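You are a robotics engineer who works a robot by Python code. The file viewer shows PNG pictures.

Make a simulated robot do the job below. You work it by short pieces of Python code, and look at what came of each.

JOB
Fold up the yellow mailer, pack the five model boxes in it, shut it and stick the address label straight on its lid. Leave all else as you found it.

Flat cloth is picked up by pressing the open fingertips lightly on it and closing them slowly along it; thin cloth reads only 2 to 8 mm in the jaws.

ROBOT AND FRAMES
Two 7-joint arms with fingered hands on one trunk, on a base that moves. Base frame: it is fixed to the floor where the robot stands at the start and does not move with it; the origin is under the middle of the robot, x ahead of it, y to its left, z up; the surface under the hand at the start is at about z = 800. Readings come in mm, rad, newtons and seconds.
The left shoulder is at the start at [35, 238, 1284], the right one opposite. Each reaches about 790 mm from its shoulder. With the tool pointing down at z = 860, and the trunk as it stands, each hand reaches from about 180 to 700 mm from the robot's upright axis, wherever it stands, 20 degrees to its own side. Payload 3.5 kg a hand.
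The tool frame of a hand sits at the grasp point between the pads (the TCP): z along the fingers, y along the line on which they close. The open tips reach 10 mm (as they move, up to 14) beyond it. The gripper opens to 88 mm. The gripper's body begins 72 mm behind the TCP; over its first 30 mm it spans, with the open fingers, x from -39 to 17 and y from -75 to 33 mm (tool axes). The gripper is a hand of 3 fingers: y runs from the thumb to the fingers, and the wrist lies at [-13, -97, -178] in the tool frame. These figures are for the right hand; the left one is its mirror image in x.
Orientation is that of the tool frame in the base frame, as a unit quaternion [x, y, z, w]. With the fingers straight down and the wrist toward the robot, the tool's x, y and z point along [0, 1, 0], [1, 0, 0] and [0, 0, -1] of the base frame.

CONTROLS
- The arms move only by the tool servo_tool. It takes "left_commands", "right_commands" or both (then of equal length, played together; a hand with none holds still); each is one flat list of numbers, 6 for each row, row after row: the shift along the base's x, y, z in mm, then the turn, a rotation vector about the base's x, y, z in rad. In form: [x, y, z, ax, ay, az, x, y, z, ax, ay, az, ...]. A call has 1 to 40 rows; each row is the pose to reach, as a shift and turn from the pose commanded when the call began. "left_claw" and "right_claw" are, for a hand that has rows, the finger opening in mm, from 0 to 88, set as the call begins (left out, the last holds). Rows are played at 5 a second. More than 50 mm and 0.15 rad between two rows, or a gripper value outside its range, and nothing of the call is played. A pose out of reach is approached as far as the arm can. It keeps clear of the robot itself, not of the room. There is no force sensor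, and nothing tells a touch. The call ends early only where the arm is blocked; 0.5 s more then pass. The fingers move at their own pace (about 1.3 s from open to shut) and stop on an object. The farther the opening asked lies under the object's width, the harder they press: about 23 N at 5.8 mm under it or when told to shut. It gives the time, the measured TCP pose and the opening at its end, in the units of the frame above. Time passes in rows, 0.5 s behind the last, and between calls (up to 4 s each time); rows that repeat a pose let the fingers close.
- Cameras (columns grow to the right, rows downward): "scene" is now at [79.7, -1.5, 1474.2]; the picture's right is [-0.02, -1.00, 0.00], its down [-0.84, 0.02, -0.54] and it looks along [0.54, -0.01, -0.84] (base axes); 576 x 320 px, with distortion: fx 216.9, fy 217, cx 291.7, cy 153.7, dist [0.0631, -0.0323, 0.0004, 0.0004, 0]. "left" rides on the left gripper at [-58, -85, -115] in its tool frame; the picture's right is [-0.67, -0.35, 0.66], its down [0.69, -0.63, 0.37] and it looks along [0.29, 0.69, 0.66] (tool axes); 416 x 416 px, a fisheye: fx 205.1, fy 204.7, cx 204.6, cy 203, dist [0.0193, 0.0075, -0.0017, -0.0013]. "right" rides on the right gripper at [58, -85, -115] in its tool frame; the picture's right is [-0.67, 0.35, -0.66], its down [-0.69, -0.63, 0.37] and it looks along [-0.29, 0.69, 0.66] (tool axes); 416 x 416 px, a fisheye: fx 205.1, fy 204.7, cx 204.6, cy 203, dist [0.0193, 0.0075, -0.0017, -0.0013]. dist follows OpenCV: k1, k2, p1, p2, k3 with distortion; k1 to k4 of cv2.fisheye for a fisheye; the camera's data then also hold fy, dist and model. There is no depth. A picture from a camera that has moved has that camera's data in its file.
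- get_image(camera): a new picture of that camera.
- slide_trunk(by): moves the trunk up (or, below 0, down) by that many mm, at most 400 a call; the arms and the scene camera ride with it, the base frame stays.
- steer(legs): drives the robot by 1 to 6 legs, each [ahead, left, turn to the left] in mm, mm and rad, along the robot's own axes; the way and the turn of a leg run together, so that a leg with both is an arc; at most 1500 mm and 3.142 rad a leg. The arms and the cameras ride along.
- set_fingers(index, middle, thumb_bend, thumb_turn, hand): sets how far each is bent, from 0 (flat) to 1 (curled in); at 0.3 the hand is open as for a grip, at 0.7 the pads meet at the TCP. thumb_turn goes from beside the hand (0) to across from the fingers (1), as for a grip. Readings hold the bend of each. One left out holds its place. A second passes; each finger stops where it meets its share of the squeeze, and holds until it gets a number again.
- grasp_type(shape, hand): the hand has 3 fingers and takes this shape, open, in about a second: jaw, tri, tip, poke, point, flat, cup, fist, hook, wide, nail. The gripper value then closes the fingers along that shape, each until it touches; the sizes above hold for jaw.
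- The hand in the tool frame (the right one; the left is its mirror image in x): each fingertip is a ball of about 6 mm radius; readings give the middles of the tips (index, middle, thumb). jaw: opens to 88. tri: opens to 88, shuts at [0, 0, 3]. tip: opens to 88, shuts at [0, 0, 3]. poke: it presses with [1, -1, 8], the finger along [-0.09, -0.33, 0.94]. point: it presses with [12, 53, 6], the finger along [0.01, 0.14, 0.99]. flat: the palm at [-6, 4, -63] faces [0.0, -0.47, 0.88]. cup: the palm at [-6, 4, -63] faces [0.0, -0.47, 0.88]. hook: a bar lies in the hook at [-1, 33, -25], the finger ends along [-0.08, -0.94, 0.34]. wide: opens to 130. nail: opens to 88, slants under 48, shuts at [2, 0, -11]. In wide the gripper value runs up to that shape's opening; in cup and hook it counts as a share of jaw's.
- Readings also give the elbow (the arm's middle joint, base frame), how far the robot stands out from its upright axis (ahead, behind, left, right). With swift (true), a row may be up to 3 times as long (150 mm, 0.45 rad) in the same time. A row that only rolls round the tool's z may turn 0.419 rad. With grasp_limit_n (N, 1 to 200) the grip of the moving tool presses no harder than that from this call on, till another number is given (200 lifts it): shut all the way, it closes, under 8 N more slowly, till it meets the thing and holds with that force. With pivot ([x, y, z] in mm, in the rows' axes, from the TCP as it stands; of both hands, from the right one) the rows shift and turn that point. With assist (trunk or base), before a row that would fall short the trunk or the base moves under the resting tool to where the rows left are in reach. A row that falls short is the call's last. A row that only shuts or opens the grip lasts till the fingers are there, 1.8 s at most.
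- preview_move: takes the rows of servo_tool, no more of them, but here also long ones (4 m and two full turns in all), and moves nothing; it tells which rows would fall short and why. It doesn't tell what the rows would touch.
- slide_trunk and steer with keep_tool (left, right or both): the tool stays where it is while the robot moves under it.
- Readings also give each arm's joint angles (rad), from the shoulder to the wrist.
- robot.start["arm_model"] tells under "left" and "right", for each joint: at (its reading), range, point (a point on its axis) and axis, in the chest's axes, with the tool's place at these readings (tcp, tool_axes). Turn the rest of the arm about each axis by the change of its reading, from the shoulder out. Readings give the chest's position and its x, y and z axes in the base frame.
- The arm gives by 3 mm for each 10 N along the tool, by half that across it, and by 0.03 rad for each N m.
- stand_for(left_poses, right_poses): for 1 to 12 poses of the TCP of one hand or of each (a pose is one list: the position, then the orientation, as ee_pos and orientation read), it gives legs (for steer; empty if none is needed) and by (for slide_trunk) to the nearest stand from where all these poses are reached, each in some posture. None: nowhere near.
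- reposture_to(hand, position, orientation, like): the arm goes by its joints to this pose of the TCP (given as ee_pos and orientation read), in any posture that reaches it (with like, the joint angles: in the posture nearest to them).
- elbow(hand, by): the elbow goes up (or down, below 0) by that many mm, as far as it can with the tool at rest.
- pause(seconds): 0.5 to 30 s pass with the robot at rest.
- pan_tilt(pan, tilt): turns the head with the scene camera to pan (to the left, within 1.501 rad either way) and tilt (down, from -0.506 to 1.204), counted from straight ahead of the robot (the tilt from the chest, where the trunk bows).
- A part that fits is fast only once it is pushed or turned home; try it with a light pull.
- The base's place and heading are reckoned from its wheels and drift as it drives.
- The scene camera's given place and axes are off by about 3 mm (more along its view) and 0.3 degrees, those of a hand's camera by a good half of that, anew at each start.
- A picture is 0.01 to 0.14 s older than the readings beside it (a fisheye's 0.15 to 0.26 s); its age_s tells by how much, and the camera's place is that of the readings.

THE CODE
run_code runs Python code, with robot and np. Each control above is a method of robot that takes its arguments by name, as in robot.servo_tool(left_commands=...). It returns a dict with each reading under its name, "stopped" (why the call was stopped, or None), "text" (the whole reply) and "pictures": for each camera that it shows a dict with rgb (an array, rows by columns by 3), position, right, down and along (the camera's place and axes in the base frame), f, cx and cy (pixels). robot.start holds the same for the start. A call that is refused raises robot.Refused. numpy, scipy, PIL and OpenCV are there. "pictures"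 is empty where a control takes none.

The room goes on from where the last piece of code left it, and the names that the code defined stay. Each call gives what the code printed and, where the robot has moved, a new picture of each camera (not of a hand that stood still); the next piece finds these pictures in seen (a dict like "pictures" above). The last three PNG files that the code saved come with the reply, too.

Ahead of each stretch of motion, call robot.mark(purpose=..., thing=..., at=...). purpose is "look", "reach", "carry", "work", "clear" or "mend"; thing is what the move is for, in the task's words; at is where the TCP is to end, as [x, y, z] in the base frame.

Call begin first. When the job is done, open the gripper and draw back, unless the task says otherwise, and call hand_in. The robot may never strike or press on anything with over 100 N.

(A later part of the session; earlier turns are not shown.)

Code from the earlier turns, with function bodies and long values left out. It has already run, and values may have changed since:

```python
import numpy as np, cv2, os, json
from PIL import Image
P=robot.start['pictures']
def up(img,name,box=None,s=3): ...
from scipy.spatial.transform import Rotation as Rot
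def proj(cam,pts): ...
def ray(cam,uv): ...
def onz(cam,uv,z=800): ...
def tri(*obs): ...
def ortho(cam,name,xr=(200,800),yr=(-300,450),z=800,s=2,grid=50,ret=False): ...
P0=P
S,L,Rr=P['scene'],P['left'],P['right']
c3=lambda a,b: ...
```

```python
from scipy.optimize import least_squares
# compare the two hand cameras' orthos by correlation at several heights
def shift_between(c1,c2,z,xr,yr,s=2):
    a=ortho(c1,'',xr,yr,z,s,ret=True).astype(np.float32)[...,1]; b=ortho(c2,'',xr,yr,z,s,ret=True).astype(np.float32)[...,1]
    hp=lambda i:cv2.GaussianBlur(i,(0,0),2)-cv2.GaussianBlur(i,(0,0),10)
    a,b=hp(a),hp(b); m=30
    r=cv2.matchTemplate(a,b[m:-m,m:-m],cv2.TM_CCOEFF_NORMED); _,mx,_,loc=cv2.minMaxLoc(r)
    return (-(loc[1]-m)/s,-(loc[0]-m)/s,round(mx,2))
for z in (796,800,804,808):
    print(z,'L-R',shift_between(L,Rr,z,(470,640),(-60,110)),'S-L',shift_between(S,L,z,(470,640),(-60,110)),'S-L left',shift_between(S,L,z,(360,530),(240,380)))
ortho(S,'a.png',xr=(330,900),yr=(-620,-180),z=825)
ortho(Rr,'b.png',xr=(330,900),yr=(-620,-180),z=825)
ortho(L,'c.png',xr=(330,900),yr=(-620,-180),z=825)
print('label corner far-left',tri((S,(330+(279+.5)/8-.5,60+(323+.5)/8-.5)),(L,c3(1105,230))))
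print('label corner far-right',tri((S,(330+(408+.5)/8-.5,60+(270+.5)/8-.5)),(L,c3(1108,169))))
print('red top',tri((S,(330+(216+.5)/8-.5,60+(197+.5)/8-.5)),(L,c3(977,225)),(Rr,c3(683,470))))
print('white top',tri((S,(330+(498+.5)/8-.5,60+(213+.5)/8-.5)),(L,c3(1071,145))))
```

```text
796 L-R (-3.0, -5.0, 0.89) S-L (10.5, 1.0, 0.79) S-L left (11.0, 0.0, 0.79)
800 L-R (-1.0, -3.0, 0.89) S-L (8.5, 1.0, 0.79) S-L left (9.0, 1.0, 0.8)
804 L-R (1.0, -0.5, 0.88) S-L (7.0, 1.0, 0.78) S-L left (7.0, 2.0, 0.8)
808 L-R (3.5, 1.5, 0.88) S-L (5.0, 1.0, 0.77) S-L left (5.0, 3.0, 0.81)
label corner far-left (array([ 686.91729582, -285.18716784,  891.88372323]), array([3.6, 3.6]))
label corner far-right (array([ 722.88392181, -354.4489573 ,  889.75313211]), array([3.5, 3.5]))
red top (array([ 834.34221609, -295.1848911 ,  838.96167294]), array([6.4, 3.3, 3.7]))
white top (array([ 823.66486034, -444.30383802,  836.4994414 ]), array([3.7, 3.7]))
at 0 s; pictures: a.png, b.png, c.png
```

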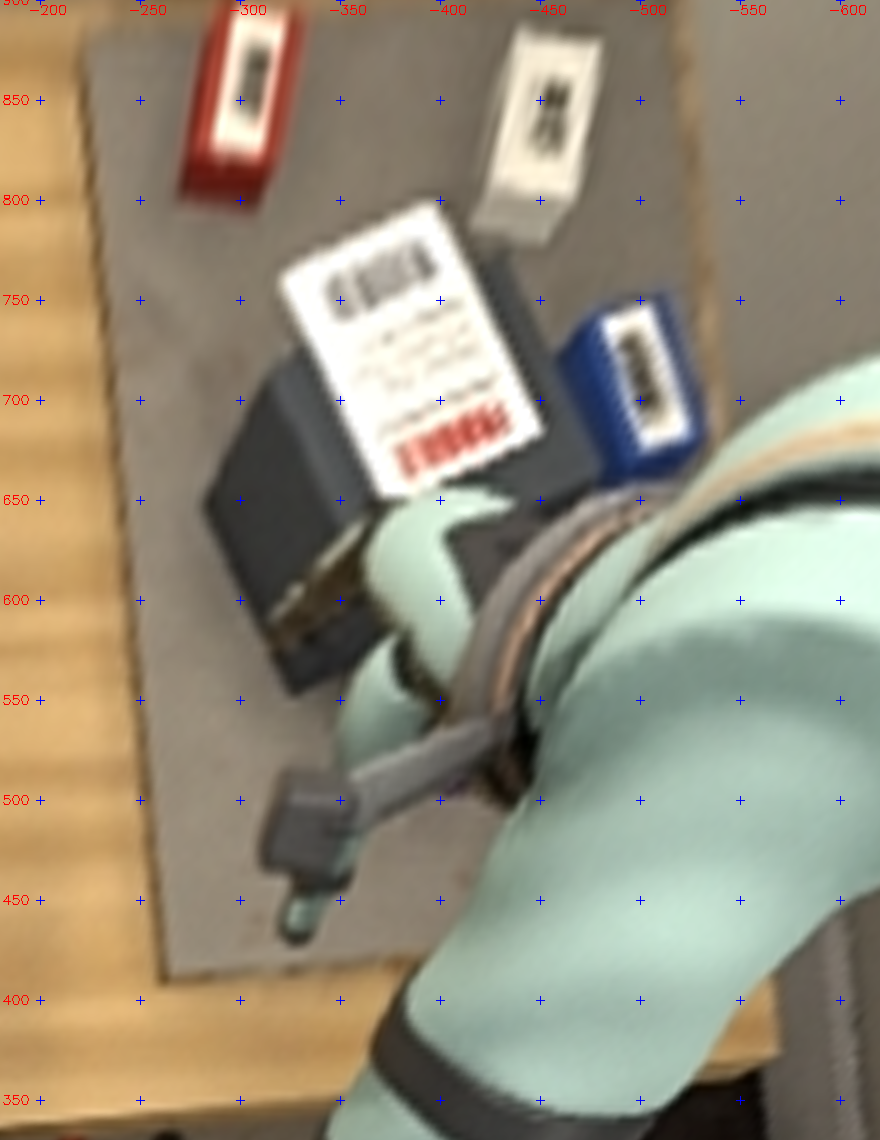

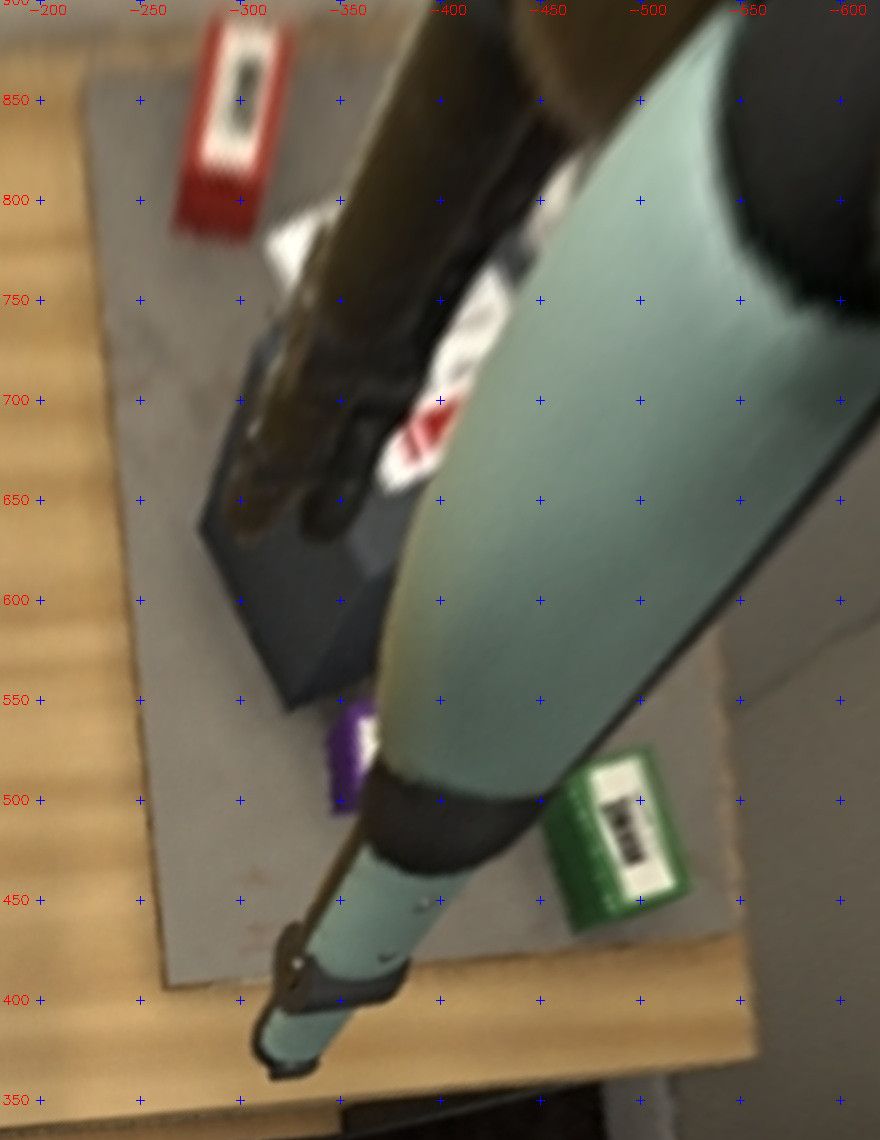

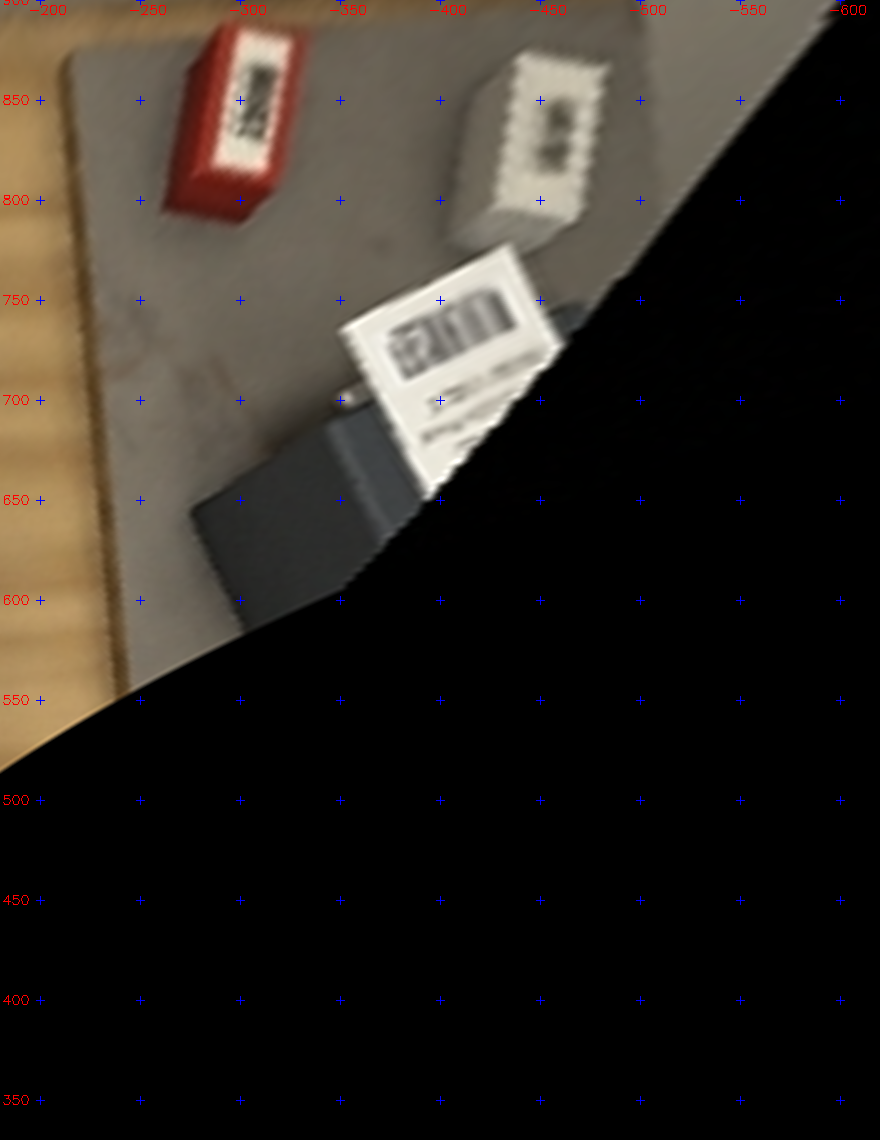

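```python
AM=robot.start['arm_model']
st=robot.start
def chest(s): return np.array(s['chest position'],float), np.array(s['chest axes'],float).T  # columns = axes
def fk(hand,q,s=None,ch=None,full=False):
    m=AM[hand]; R=np.eye(3); t=np.zeros(3); pts=[]; axs=[]
    for i in range(7):
        a=np.array(m['axis'][i]); a=a/np.linalg.norm(a); p=np.array(m['point'][i])
        pts.append(R@p+t); axs.append(R@a)
        Ri=Rot.from_rotvec(a*(q[i]-m['at'][i])).as_matrix()
        t=R@(p-Ri@p)+t; R=R@Ri
    cp,cR=ch if ch is not None else chest(s or st)
    pos=cR@(R@np.array(m['tcp'])+t)+cp; Rt=cR@R@np.array(m['tool_axes']).T
    if full: return pos,Rt,[cR@p+cp for p in pts],[cR@a for a in axs]
    return pos,Rt
for h in ('left','right'):
    p,R,pts,ax=fk(h,st[h+'_joint angles'],full=True); print(h,p.round(1),st[h+'_ee_pos'],np.round(pts,0).tolist(),st[h+'_elbow'])
R0=np.array([[0,1,0],[1,0,0],[0,0,-1]],float).T
def ori(yaw=0,pitch=0,roll=0):
    # degrees. yaw: heading of thumb->fingers; pitch>0 tilts tool z toward that heading; roll>0 tilts tool z to the left of the heading
    return (Rot.from_euler('z',yaw,degrees=True)*Rot.from_euler('x',roll,degrees=True)*Rot.from_euler('y',-pitch,degrees=True)).as_matrix()@R0
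def quat(R): return Rot.from_matrix(R).as_quat().tolist()
print(ori(0,30).round(2), ori(0,0,20).round(2))
def pose(p,R): return list(map(float,p))+quat(R)
print('red',robot.stand_for(right_poses=[pose([835,-295,825],ori(0,20))]))
print('red+white',robot.stand_for(right_poses=[pose([835,-295,825],ori(0,30)),pose([825,-445,825],ori(0,30)),pose([450,100,860],ori(30,0))]))
print('fold',robot.stand_for(right_poses=[pose([450,150,810],ori(45,0)),pose([480,-110,810],ori(90,10))],left_poses=[pose([450,150,810],ori(-45,0)),pose([430,420,810],ori(-80,10)),pose([660,340,810],ori(-60,10))]))
```

```text
left [ 538.    81.  1072.1] [541.6, 81.8, 1070.8] [[19.0, 173.0, 1277.0], [35.0, 238.0, 1284.0], [107.0, 266.0, 1236.0], [289.0, 310.0, 1136.0], [354.0, 245.0, 1163.0], [441.0, 94.0, 1250.0], [474.0, 94.0, 1206.0]] [290.8, 307.0, 1135.4]
right [ 368.4 -225.1 1035.4] [371.1, -224.7, 1034.8] [[19.0, -173.0, 1277.0], [23.0, -240.0, 1277.0], [37.0, -233.0, 1188.0], [98.0, -217.0, 985.0], [171.0, -223.0, 1048.0], [272.0, -238.0, 1213.0], [305.0, -238.0, 1169.0]] [97.9, -219.0, 983.6]
[[ 0.    0.87  0.5 ]
 [ 1.    0.    0.  ]
 [ 0.    0.5  -0.87]] [[ 0.    1.    0.  ]
 [ 0.94  0.    0.34]
 [ 0.34  0.   -0.94]]
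red {'stopped': None, 'text': 'legs: [[75.0, -150.0, 0.0]]\nby: -300.0', 'legs': [[75.0, -150.0, 0.0]], 'by': -300.0, 'pictures': {}}
red+white {'stopped': None, 'text': 'legs: [[0.0, -150.0, 0.0], [0.0, 0.0, 0.262]]\nby: -300.0', 'legs': [[0.0, -150.0, 0.0], [0.0, 0.0, 0.262]], 'by': -300.0, 'pictures': {}}
fold {'stopped': None, 'text': 'legs: [[0.0, 75.0, 0.0]]\nby: -300.0', 'legs': [[0.0, 75.0, 0.0]], 'by': -300.0, 'pictures': {}}
at 0 s; pictures: scene
```

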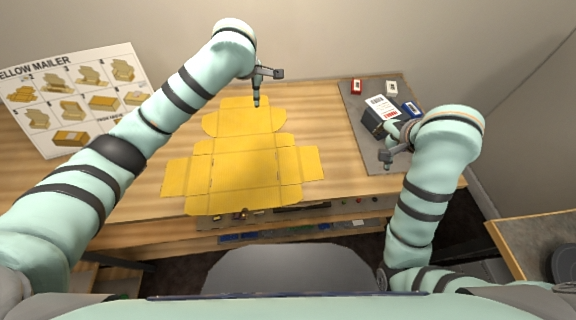

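```python
class Frame:
    def __init__(s,x,y,yaw,z=800.): s.o=np.array([x,y,z],float); s.yaw=yaw; s.R=Rot.from_euler('z',yaw,degrees=True).as_matrix()
    def w(s,p): return np.asarray(p,float)@s.R.T+s.o
    def l(s,p): return (np.asarray(p,float)-s.o)@s.R
    def ori(s,yaw=0,pitch=0,roll=0): return s.R@ori(yaw,pitch,roll)
def bortho(cam,F,name=None,ur=(-180,390),vr=(-300,300),h=3,s=2,grid=50,lines=None):
    us=ur[1]-np.arange(int((ur[1]-ur[0])*s))/s; vs=vr[1]-np.arange(int((vr[1]-vr[0])*s))/s
    U,V=np.meshgrid(us,vs,indexing='ij')
    uv=proj(cam,F.w(np.stack([U,V,np.full_like(U,h)],-1))).astype(np.float32)
    im=cv2.remap(cam['rgb'],uv[...,0],uv[...,1],cv2.INTER_CUBIC)
    if name is None: return im,us,vs
    if grid:
        for x in range(int(np.ceil(ur[0]/grid))*grid,ur[1]+1,grid):
            for y in range(int(np.ceil(vr[0]/grid))*grid,vr[1]+1,grid):
                c=(int((vr[1]-y)*s),int((ur[1]-x)*s)); cv2.drawMarker(im,c,(0,0,255),cv2.MARKER_CROSS,8,1)
            cv2.putText(im,str(x),(2,int((ur[1]-x)*s)+4),0,0.45,(255,0,0),1)
        for y in range(int(np.ceil(vr[0]/grid))*grid,vr[1]+1,grid):
            cv2.putText(im,str(y),(int((vr[1]-y)*s)-12,14),0,0.45,(255,0,0),1)
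    Image.fromarray(im).save(name)
F=Frame(447,157,5.6)
from scipy.signal import find_peaks
from scipy.ndimage import gaussian_filter1d as g1
def creases(cam,F,axis,band,rng,h=3,prom=2.0):
    if axis=='u': im,us,vs=bortho(cam,F,None,rng,band,h,4); pr=im[...,:2].astype(float).mean((1,2)); c=us
    else: im,us,vs=bortho(cam,F,None,band,rng,h,4); pr=im[...,:2].astype(float).mean((0,2)); c=vs
    d=g1(pr,24)-g1(pr,3); pk,_=find_peaks(d,prominence=prom,height=prom*.7)
    bl=im[...,2].astype(float).mean(1 if axis=='u' else 0); e=np.abs(g1(bl,4,order=1)); pe,_=find_peaks(e,height=1.2)
    return 'dark',c[pk].round(1).tolist(),'edge',c[pe].round(1).tolist()
for nm,cam in (('L',L),('R',Rr),('S',S)):
    for band in ((-95,-60),(60,95)): print(nm,'u',band,creases(cam,F,'u',band,(-175,385)))
    for band in ((-15,15),(40,60),(100,125),(230,260),(-125,-100)): print(nm,'v',band,creases(cam,F,'v',band,(-290,290)))
bortho(L,F,'a.png'); bortho(Rr,F,'b.png'); bortho(S,F,'c.png')
```

```text
L u (-95, -60) ('dark', [371.8, 300.2, 150.0, 77.0, -76.0, -132.0], 'edge', [-129.0])
L u (60, 95) ('dark', [372.5, 287.8, 240.8, 224.8, 161.2, 150.5, 111.5, 76.2, -76.8, -144.8], 'edge', [164.5, 146.5])
L v (-15, 15) ('dark', [270.0, 221.0, 196.8, 189.0, 155.8, 116.2, 85.8, 54.8, 47.0, 16.5, -21.8, -44.8, -59.8, -75.5, -106.0, -120.2, -142.8, -173.5, -193.2, -200.0, -231.0, -238.5, -246.5, -272.2], 'edge', [-272.5])
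L v (40, 60) ('dark', [271.5, 189.5, 111.8, 47.5, 32.2, -29.2, -52.2, -59.5, -113.2, -120.2, -157.8, -192.5, -200.2, -215.8, -223.0, -238.2, -246.0, -273.0], 'edge', [113.5, 109.8, -118.0, -274.0])
L v (100, 125) ('dark', [189.5, 114.0, 59.2, 34.8, 26.5, 2.2, -51.2, -59.0, -66.5, -115.8, -165.0, -190.5], 'edge', [29.2, 21.5, -190.8])
L v (230, 260) ('dark', [284.0, 160.8, 139.5, 100.8, 86.8, 73.2, 12.8, -107.8, -173.2], 'edge', [287.5, 76.5, -173.2])
L v (-125, -100) ('dark', [162.2, 111.5, 94.5, 56.2, 26.0, 10.5, -19.8, -35.8, -58.5, -73.8, -81.2, -105.2, -117.5, -134.8, -140.2, -162.2, -182.2], 'edge', [])
R u (-95, -60) ('dark', [371.2, 298.8, 149.5, 77.0, -83.5], 'edge', [])
R u (60, 95) ('dark', [372.8, 298.8, 149.2, 76.8, 49.8, 35.0, 26.0, 14.8], 'edge', [])
R v (-15, 15) ('dark', [60.0, -59.0, -82.2, -119.2, -192.0, -199.0, -237.5, -271.5], 'edge', [-271.8])
R v (40, 60) ('dark', [94.2, -51.0, -111.5, -119.8, -141.0, -191.2, -199.0, -214.8, -272.2], 'edge', [90.5, 83.8, -109.5, -113.0, -117.5, -273.5])
R v (100, 125) ('dark', [138.8, 113.5, -66.0, -115.0, -188.8], 'edge', [133.8, -190.0])
R v (230, 260) ('dark', [229.8, 176.2, 107.2, -106.5, -171.2], 'edge', [225.2, -173.0])
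R v (-125, -100) ('dark', [-116.0, -189.5], 'edge', [-190.5])
S u (-95, -60) ('dark', [359.2, 309.8, 158.0, 84.5, -69.5, -146.8, -158.5], 'edge', [-143.5, -148.8])
S u (60, 95) ('dark', [309.2, 157.2, 84.2, -69.5, -146.8, -161.2], 'edge', [-138.5, -143.5, -150.8, -158.5, -163.5])
S v (-15, 15) ('dark', [271.5, 197.0, 189.8, 117.2, 55.5, -119.2, -197.8, -273.0], 'edge', [])
S v (40, 60) ('dark', [273.5, 196.5, 112.5, -51.5, -112.2, -119.2, -198.8, -275.0], 'edge', [109.8, 104.2, -117.5])
S v (100, 125) ('dark', [189.8, 114.8, -115.5, -192.2], 'edge', [])
S v (230, 260) ('dark', [255.5, 174.0, 106.2, -106.8, -173.5], 'edge', [-175.0])
S v (-125, -100) ('dark', [189.2, 113.0, -116.5, -191.0], 'edge', [-190.0])
at 0 s; pictures: a.png, b.png, c.png
```

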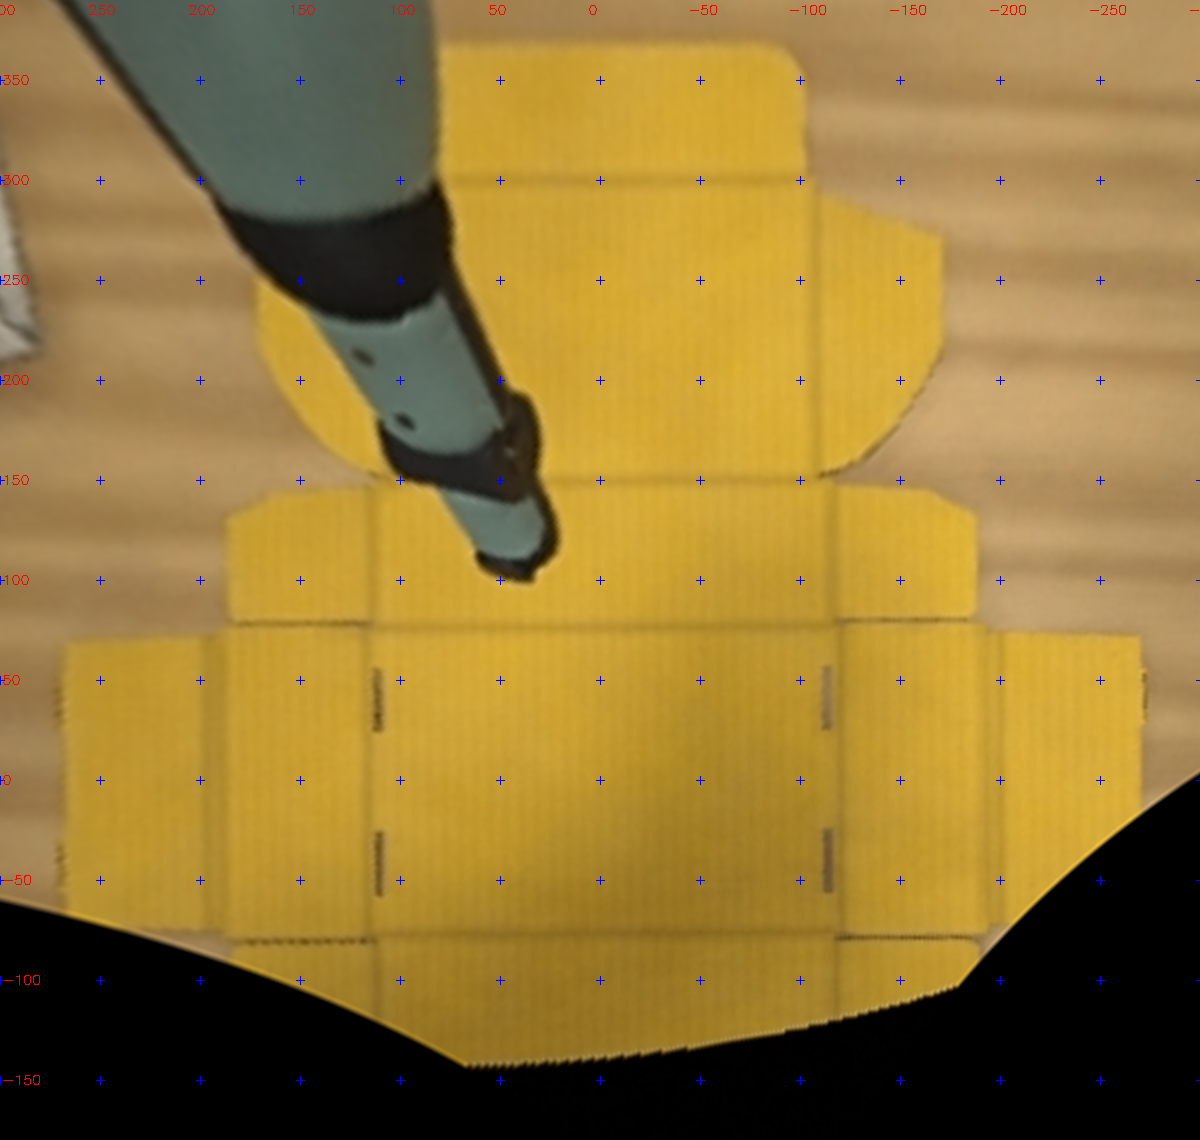

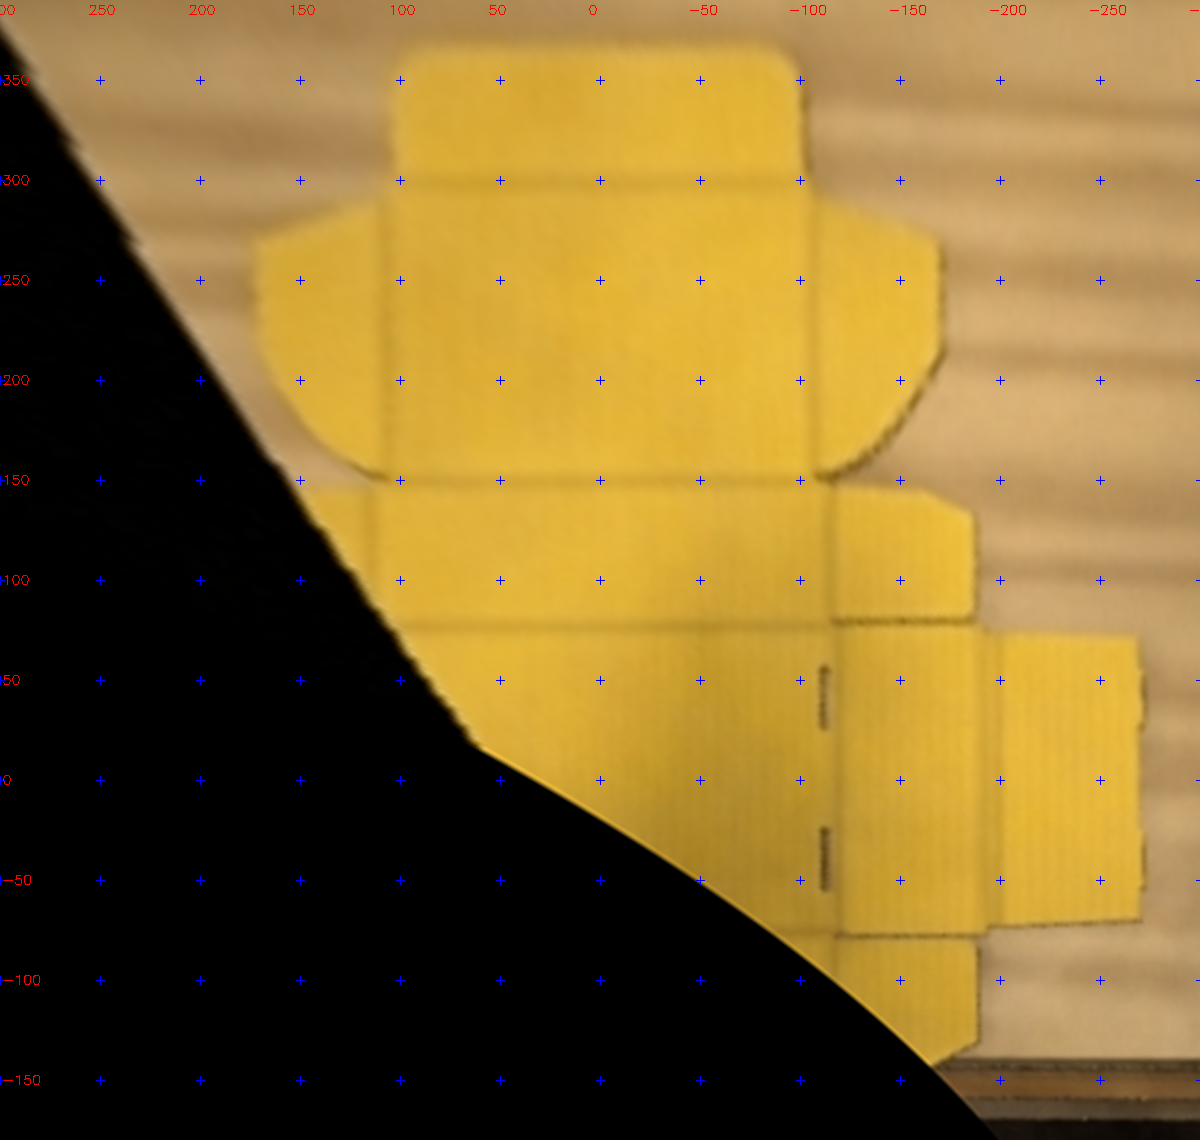

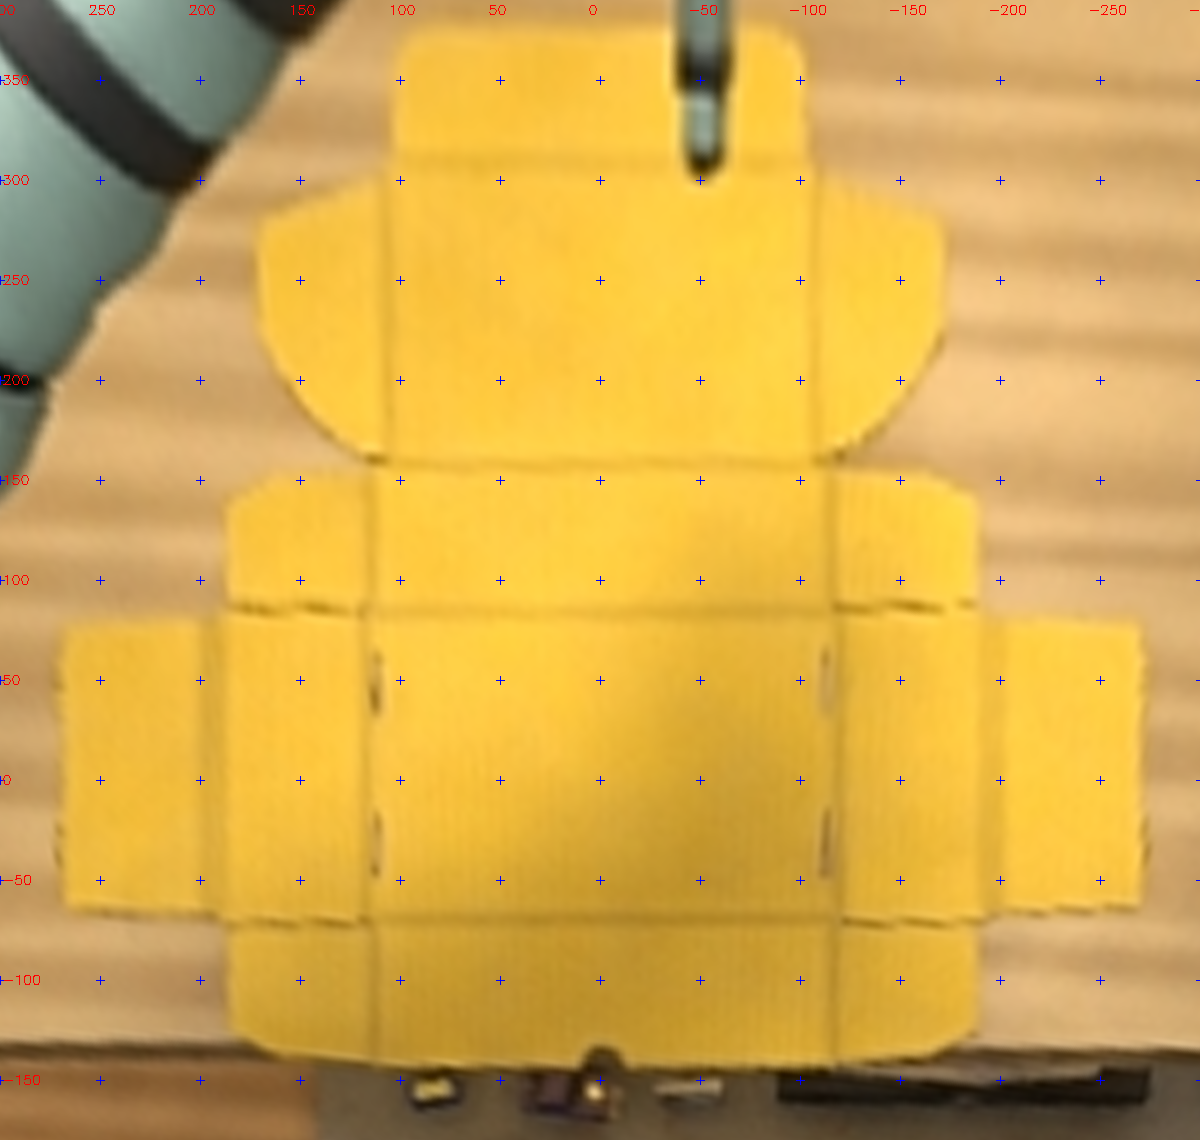

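```python
F=Frame(447.1,155.8,5.6)
def ik(hand,p,R,q0,ch,it=80):
    q=np.array(q0,float); lo,hi=np.array(AM[hand]['range']).T; lo=lo+.03; hi=hi-.03
    for k in range(it):
        pp,RR,pts,ax=fk(hand,q,ch=ch,full=True)
        e=np.r_[p-pp,200*Rot.from_matrix(R@RR.T).as_rotvec()]
        if np.linalg.norm(e)<0.3: break
        J=np.array([np.r_[np.cross(a,pp-c),200*a] for a,c in zip(ax,pts)]).T
        n=np.linalg.norm(e); 
        if n>60: e=e*60/n
        dq=J.T@np.linalg.solve(J@J.T+100*np.eye(6),e)
        bad=((q+dq<lo)|(q+dq>hi))
        if bad.any():
            J[:,bad]=0; dq=J.T@np.linalg.solve(J@J.T+100*np.eye(6),e)
        q=np.clip(q+dq,lo,hi)
    pp,RR,pts,ax=fk(hand,q,ch=ch,full=True)
    return q,np.linalg.norm(np.r_[p-pp,200*Rot.from_matrix(R@RR.T).as_rotvec()]),pts
def chest_for(x,y,h,dz):
    Rz=Rot.from_euler('z',h).as_matrix(); cp,cR=chest(st)
    return Rz@(cp+[0,0,dz])+[x,y,0],Rz@cR
tests={'right':[((-135,-70,0),(35,25,0)),((-45,-70,70),(35,25,0)),((205,-145,5),(60,15,0)),((150,-100,100),(90,30,0)),((30,-100,110),(110,45,0)),((0,-255,5),(90,15,0)),((0,-95,150),(90,15,0)),((0,-20,75),(90,15,0)),((0,100,15),(90,25,0)),((0,-50,3),(75,0,0))],
'left':[((0,50,3),(-75,0,0)),((0,255,5),(-90,15,0)),((0,95,150),(-90,15,0)),((0,20,75),(-90,15,0)),((0,-100,15),(-90,25,0))]}
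for stand in ((0,0,0,-150),(20,100,.095,-150),(30,130,.095,-150),(30,130,.095,-230)):
    ch=chest_for(*stand); print(stand)
    for h in tests:
        q=st[h+'_joint angles']; out=[]
        for p,o in tests[h]:
            q,e,pts=ik(h,F.w(p),F.ori(*o),q,ch); out.append((int(e),int(np.linalg.norm(pts[5]-pts[1])),int(pts[3][2])))
        print(' ',h,out)
```

```text
(0, 0, 0, -150)
  right [(0, 339, 826), (0, 364, 847), (28, 589, 1044), (26, 589, 1071), (0, 584, 1021), (0, 499, 962), (0, 475, 1028), (0, 510, 995), (0, 578, 990), (0, 504, 995)]
  left [(0, 422, 970), (0, 531, 999), (0, 434, 1042), (0, 434, 989), (0, 466, 924)]
(20, 100, 0.095, -150)
  right [(0, 272, 843), (0, 287, 829), (0, 572, 983), (0, 572, 1007), (0, 533, 939), (0, 474, 902), (0, 413, 941), (0, 437, 900), (0, 495, 883), (0, 430, 878)]
  left [(0, 420, 949), (0, 481, 978), (0, 410, 1024), (0, 428, 976), (0, 482, 920)]
(30, 130, 0.095, -150)
  right [(0, 260, 853), (0, 271, 824), (0, 562, 959), (0, 562, 984), (0, 524, 924), (0, 472, 885), (0, 401, 916), (0, 421, 877), (0, 475, 870), (0, 413, 854)]
  left [(0, 415, 944), (0, 460, 974), (0, 397, 1022), (0, 421, 973), (0, 482, 920)]
(30, 130, 0.095, -230)
  right [(52, 256, 781), (17, 256, 773), (0, 541, 887), (0, 549, 925), (0, 503, 860), (0, 448, 822), (0, 400, 875), (0, 405, 824), (0, 447, 810), (0, 390, 795)]
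  left [(0, 392, 886), (0, 436, 901), (0, 397, 963), (0, 407, 912), (0, 455, 854)]
at 0 s; pictures: none, as the robot has not moved
```

```python
def show(r,keys=('clock','stopped','left_ee_pos','right_ee_pos','left_grip_width','right_grip_width')):
    print({k:r.get(k) for k in keys})
robot.mark(purpose='reach',thing='yellow mailer',at=[546,248,940])
r=robot.steer(legs=[[12,115,0.095]]); print(r['text'])
r=robot.slide_trunk(by=-130); print(r['text'])
cur=r
```

```text
clock: 1.7
left_ee_pos: [537.5, 247.4, 1069.2]
left_orientation: [0.674, 0.739, -0.002, 0.001]
left_grip_width: 87.6
left_shape: jaw
left_bend: [0.3, 0.3, 0.3, 0.97]
left_fingertips: [[-5.4, 48.9, 2.3], [9.1, 49.6, 2.3], [-0.3, -50.8, 1.3]]
left_joint angles: [0.953, 0.447, -0.644, 1.695, 1.14, -2.039, 1.578]
left_elbow: [267.1, 446.7, 1135.9]
right_ee_pos: [397.1, -72.6, 1035.1]
right_orientation: [0.674, 0.739, -0.001, 0.0]
right_grip_width: 87.6
right_shape: jaw
right_bend: [0.3, 0.3, 0.3, 0.97]
right_fingertips: [[5.1, 49.8, 2.4], [-8.8, 50.7, 3.4], [0.0, -49.7, 0.5]]
right_joint angles: [0.202, -0.073, 0.082, 2.438, 0.951, -2.539, 0.934]
right_elbow: [123.8, -93.2, 984.5]
trunk travel left (down, up): [-352.0, 103.0]
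robot x, y, heading: [6.3, 111.8, 0.091]
stands out: [605.0, 248.0, 384.0, 297.0]
chest position: [-11.5, 115.8, 1276.6]
chest axes: [[0.9952, 0.0926, -0.032], [-0.0927, 0.9957, -0.0029], [0.0316, 0.0058, 0.9995]]
head pan, tilt: [-0.019, 0.965]
clock: 3.9
left_ee_pos: [535.2, 243.4, 943.6]
left_orientation: [0.674, 0.739, -0.001, -0.001]
left_grip_width: 87.6
left_shape: jaw
left_bend: [0.3, 0.3, 0.3, 0.97]
left_fingertips: [[-5.4, 48.9, 2.3], [9.1, 49.6, 2.3], [-0.3, -50.8, 1.3]]
left_joint angles: [0.946, 0.38, -0.501, 1.854, 1.166, -2.292, 1.649]
left_elbow: [282.9, 435.8, 965.4]
right_ee_pos: [398.9, -77.1, 888.8]
right_orientation: [0.674, 0.739, -0.015, -0.014]
right_grip_width: 87.6
right_shape: jaw
right_bend: [0.3, 0.3, 0.3, 0.97]
right_fingertips: [[5.1, 49.8, 2.4], [-8.8, 50.7, 3.4], [0.0, -49.7, 0.5]]
right_joint angles: [0.225, 0.154, -0.002, 2.515, 1.176, -2.615, 1.248]
right_elbow: [143.1, -157.7, 847.5]
trunk travel left (down, up): [-222.0, 233.0]
robot x, y, heading: [6.3, 111.5, 0.091]
stands out: [603.0, 248.0, 361.0, 335.0]
chest position: [22.0, 113.0, 1145.4]
chest axes: [[0.9853, 0.0915, -0.1444], [-0.0925, 0.9957, 0.0002], [0.1438, 0.0131, 0.9895]]
head pan, tilt: [-0.019, 0.965]
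at 4 s; pictures: scene, right, left
```

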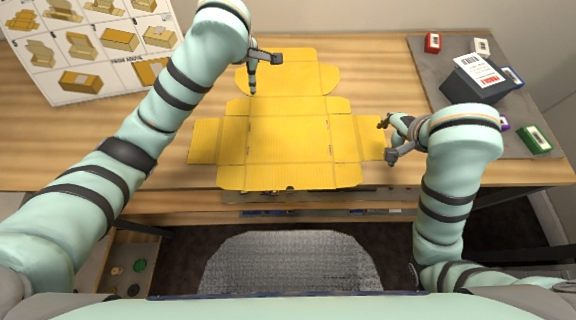

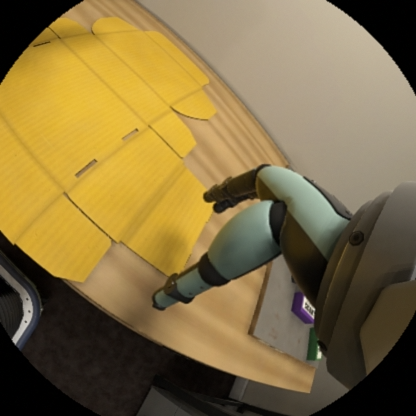

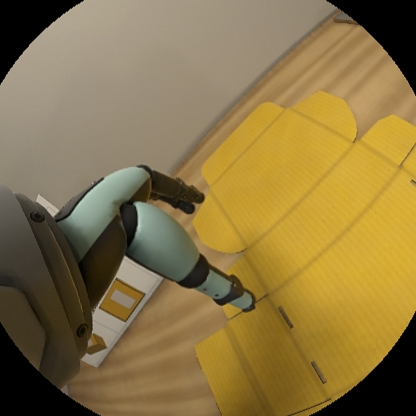

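```python
P1={k:dict(v) for k,v in seen.items()}
print({k:v['position'] for k,v in P1.items()})
A_,B_=76.7,118.3
segs=[('u',76.7,-105,105),('u',-76.7,-105,105),('u',149.7,-95,95),('u',299.5,-95,95)]
for sg in (1,-1):
    segs+=[('v',sg*118.3,-20,20),('v',sg*114.7,88,140),('v',sg*114.7,-140,-88),('v',sg*107,165,285),('v',sg*194.65,-65,65)]
def crease_obs(cam,F,h=3,W=12):
    out=[]
    for ax,c,a,b in segs:
        n=max(1,int((b-a)/25)); e=np.linspace(a,b,n+1)
        for i in range(n):
            t=np.arange(-W-10,W+10.01,.25); s=np.linspace(e[i],e[i+1],20); T,Sx=np.meshgrid(t+c,s)
            pts=np.stack([T,Sx,np.full_like(T,h)],-1) if ax=='u' else np.stack([Sx,T,np.full_like(T,h)],-1)
            uv=proj(cam,F.w(pts)).astype(np.float32)
            im=cv2.remap(cam['rgb'].astype(np.float32),uv[...,0],uv[...,1],cv2.INTER_CUBIC)
            if not ((im[...,0]>110)&(im[...,2]<0.45*im[...,0])&(im[...,1]<im[...,0])).all(): continue
            pr=im[...,:2].mean((0,2)); sg=16 if abs(c)>190 and ax=='v' else 4
            d=(g1(pr,36)-g1(pr,sg))[40:-40]; k=d.argmax()
            if d[k]<2.0 or k in (0,len(d)-1): continue
            tt=t[40:-40][k]+c; m=(e[i]+e[i+1])/2
            out.append((ax,c,proj(cam,F.w([tt,m,h] if ax=='u' else [m,tt,h]))))
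    return out
CAL={k:np.zeros(6) for k in ('scene','left','right')}
def corr(cam,x):
    M=np.array([cam['right'],cam['down'],cam['along']]).T
    u,_,vt=np.linalg.svd(M); M=u@vt
    M2=M@Rot.from_rotvec(np.radians(x[3:6])).as_matrix(); c=dict(cam)
    c['position']=np.array(cam['position'])+M@x[:3]; c['right'],c['down'],c['along']=M2.T
    return c
def rays_cam(cam,uvs):
    M=np.array([cam['right'],cam['down'],cam['along']]); return np.array([np.linalg.solve(M.T,ray(cam,uv)) for uv in uvs])
OBS=[]
for si,PP in enumerate((P0,P1)):
    for k,cam in PP.items():
        Fk=Frame(447.1+(6 if k=='scene' else 0)+(-3 if si else 0),155.8,5.6)
        o=crease_obs(cam,Fk); print(si,k,len(o))
        OBS.append((si,k,cam,np.array([0 if a[0]=='u' else 1 for a in o]),np.array([a[1] for a in o]),rays_cam(cam,[a[2] for a in o])))
keys=['scene','left','right']
def res(x):
    out=[]; 
    for si,k,cam,ax,c,rc in OBS:
        cc=corr(cam,x[7+6*keys.index(k):13+6*keys.index(k)]); Fk=Frame(*x[3*si:3*si+3])
        w=rc@np.array([cc['right'],cc['down'],cc['along']]); p=cc['position']+w*((x[6]-cc['position'][2])/w[:,2])[:,None]
        l=Fk.l(p); out.append((l[np.arange(len(ax)),ax]-c)/0.8)
    sig=np.array([2,2,3,.2,.2,.2]+[1.1,1.1,1.6,.11,.11,.11]*2)
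    out.append(x[7:]/sig); return np.concatenate(out)
x0=np.r_[447,156,5.6,447,156,5.6,803,np.zeros(18)]
s=least_squares(res,x0,loss='soft_l1'); x=s.x; sd=np.sqrt(np.diag(np.linalg.inv(s.jac.T@s.jac)))
print(x[:7].round(2),sd[:7].round(2)); print(x[7:].reshape(3,6).round(2)); print(np.median(np.abs(res(x))))
for i,k in enumerate(keys): CAL[k]=x[7+6*i:13+6*i]
F=Frame(*x[3:6])
C=lambda k,PP=None:corr((PP or seen)[k],CAL[k])
bortho(C('scene'),F,'a.png',h=x[6]-800); bortho(C('right'),F,'b.png',h=x[6]-800,ur=(-180,150),vr=(-300,0),s=4); up(seen['scene']['rgb'],'c.png')
```

```text
{'scene': array([ 141.3,  124. , 1330.9]), 'right': array([ 314.4,  -27.3, 1007.2]), 'left': array([ 458.3,  177.2, 1056.8])}
0 scene 56
0 right 37
0 left 45
1 scene 50
1 right 44
1 left 37
[447.05 155.92   5.77 445.92 154.21   5.78 803.09] [1.15 0.98 0.1  1.07 0.94 0.1  1.08]
[[-0.29  3.34 -2.2  -0.2   0.06 -0.07]
 [ 0.17  0.23  0.55 -0.03  0.02  0.08]
 [ 1.16 -0.69  0.73 -0.08 -0.11 -0.01]]
0.3475498512697328
at 4 s; pictures: a.png, b.png, c.png
```

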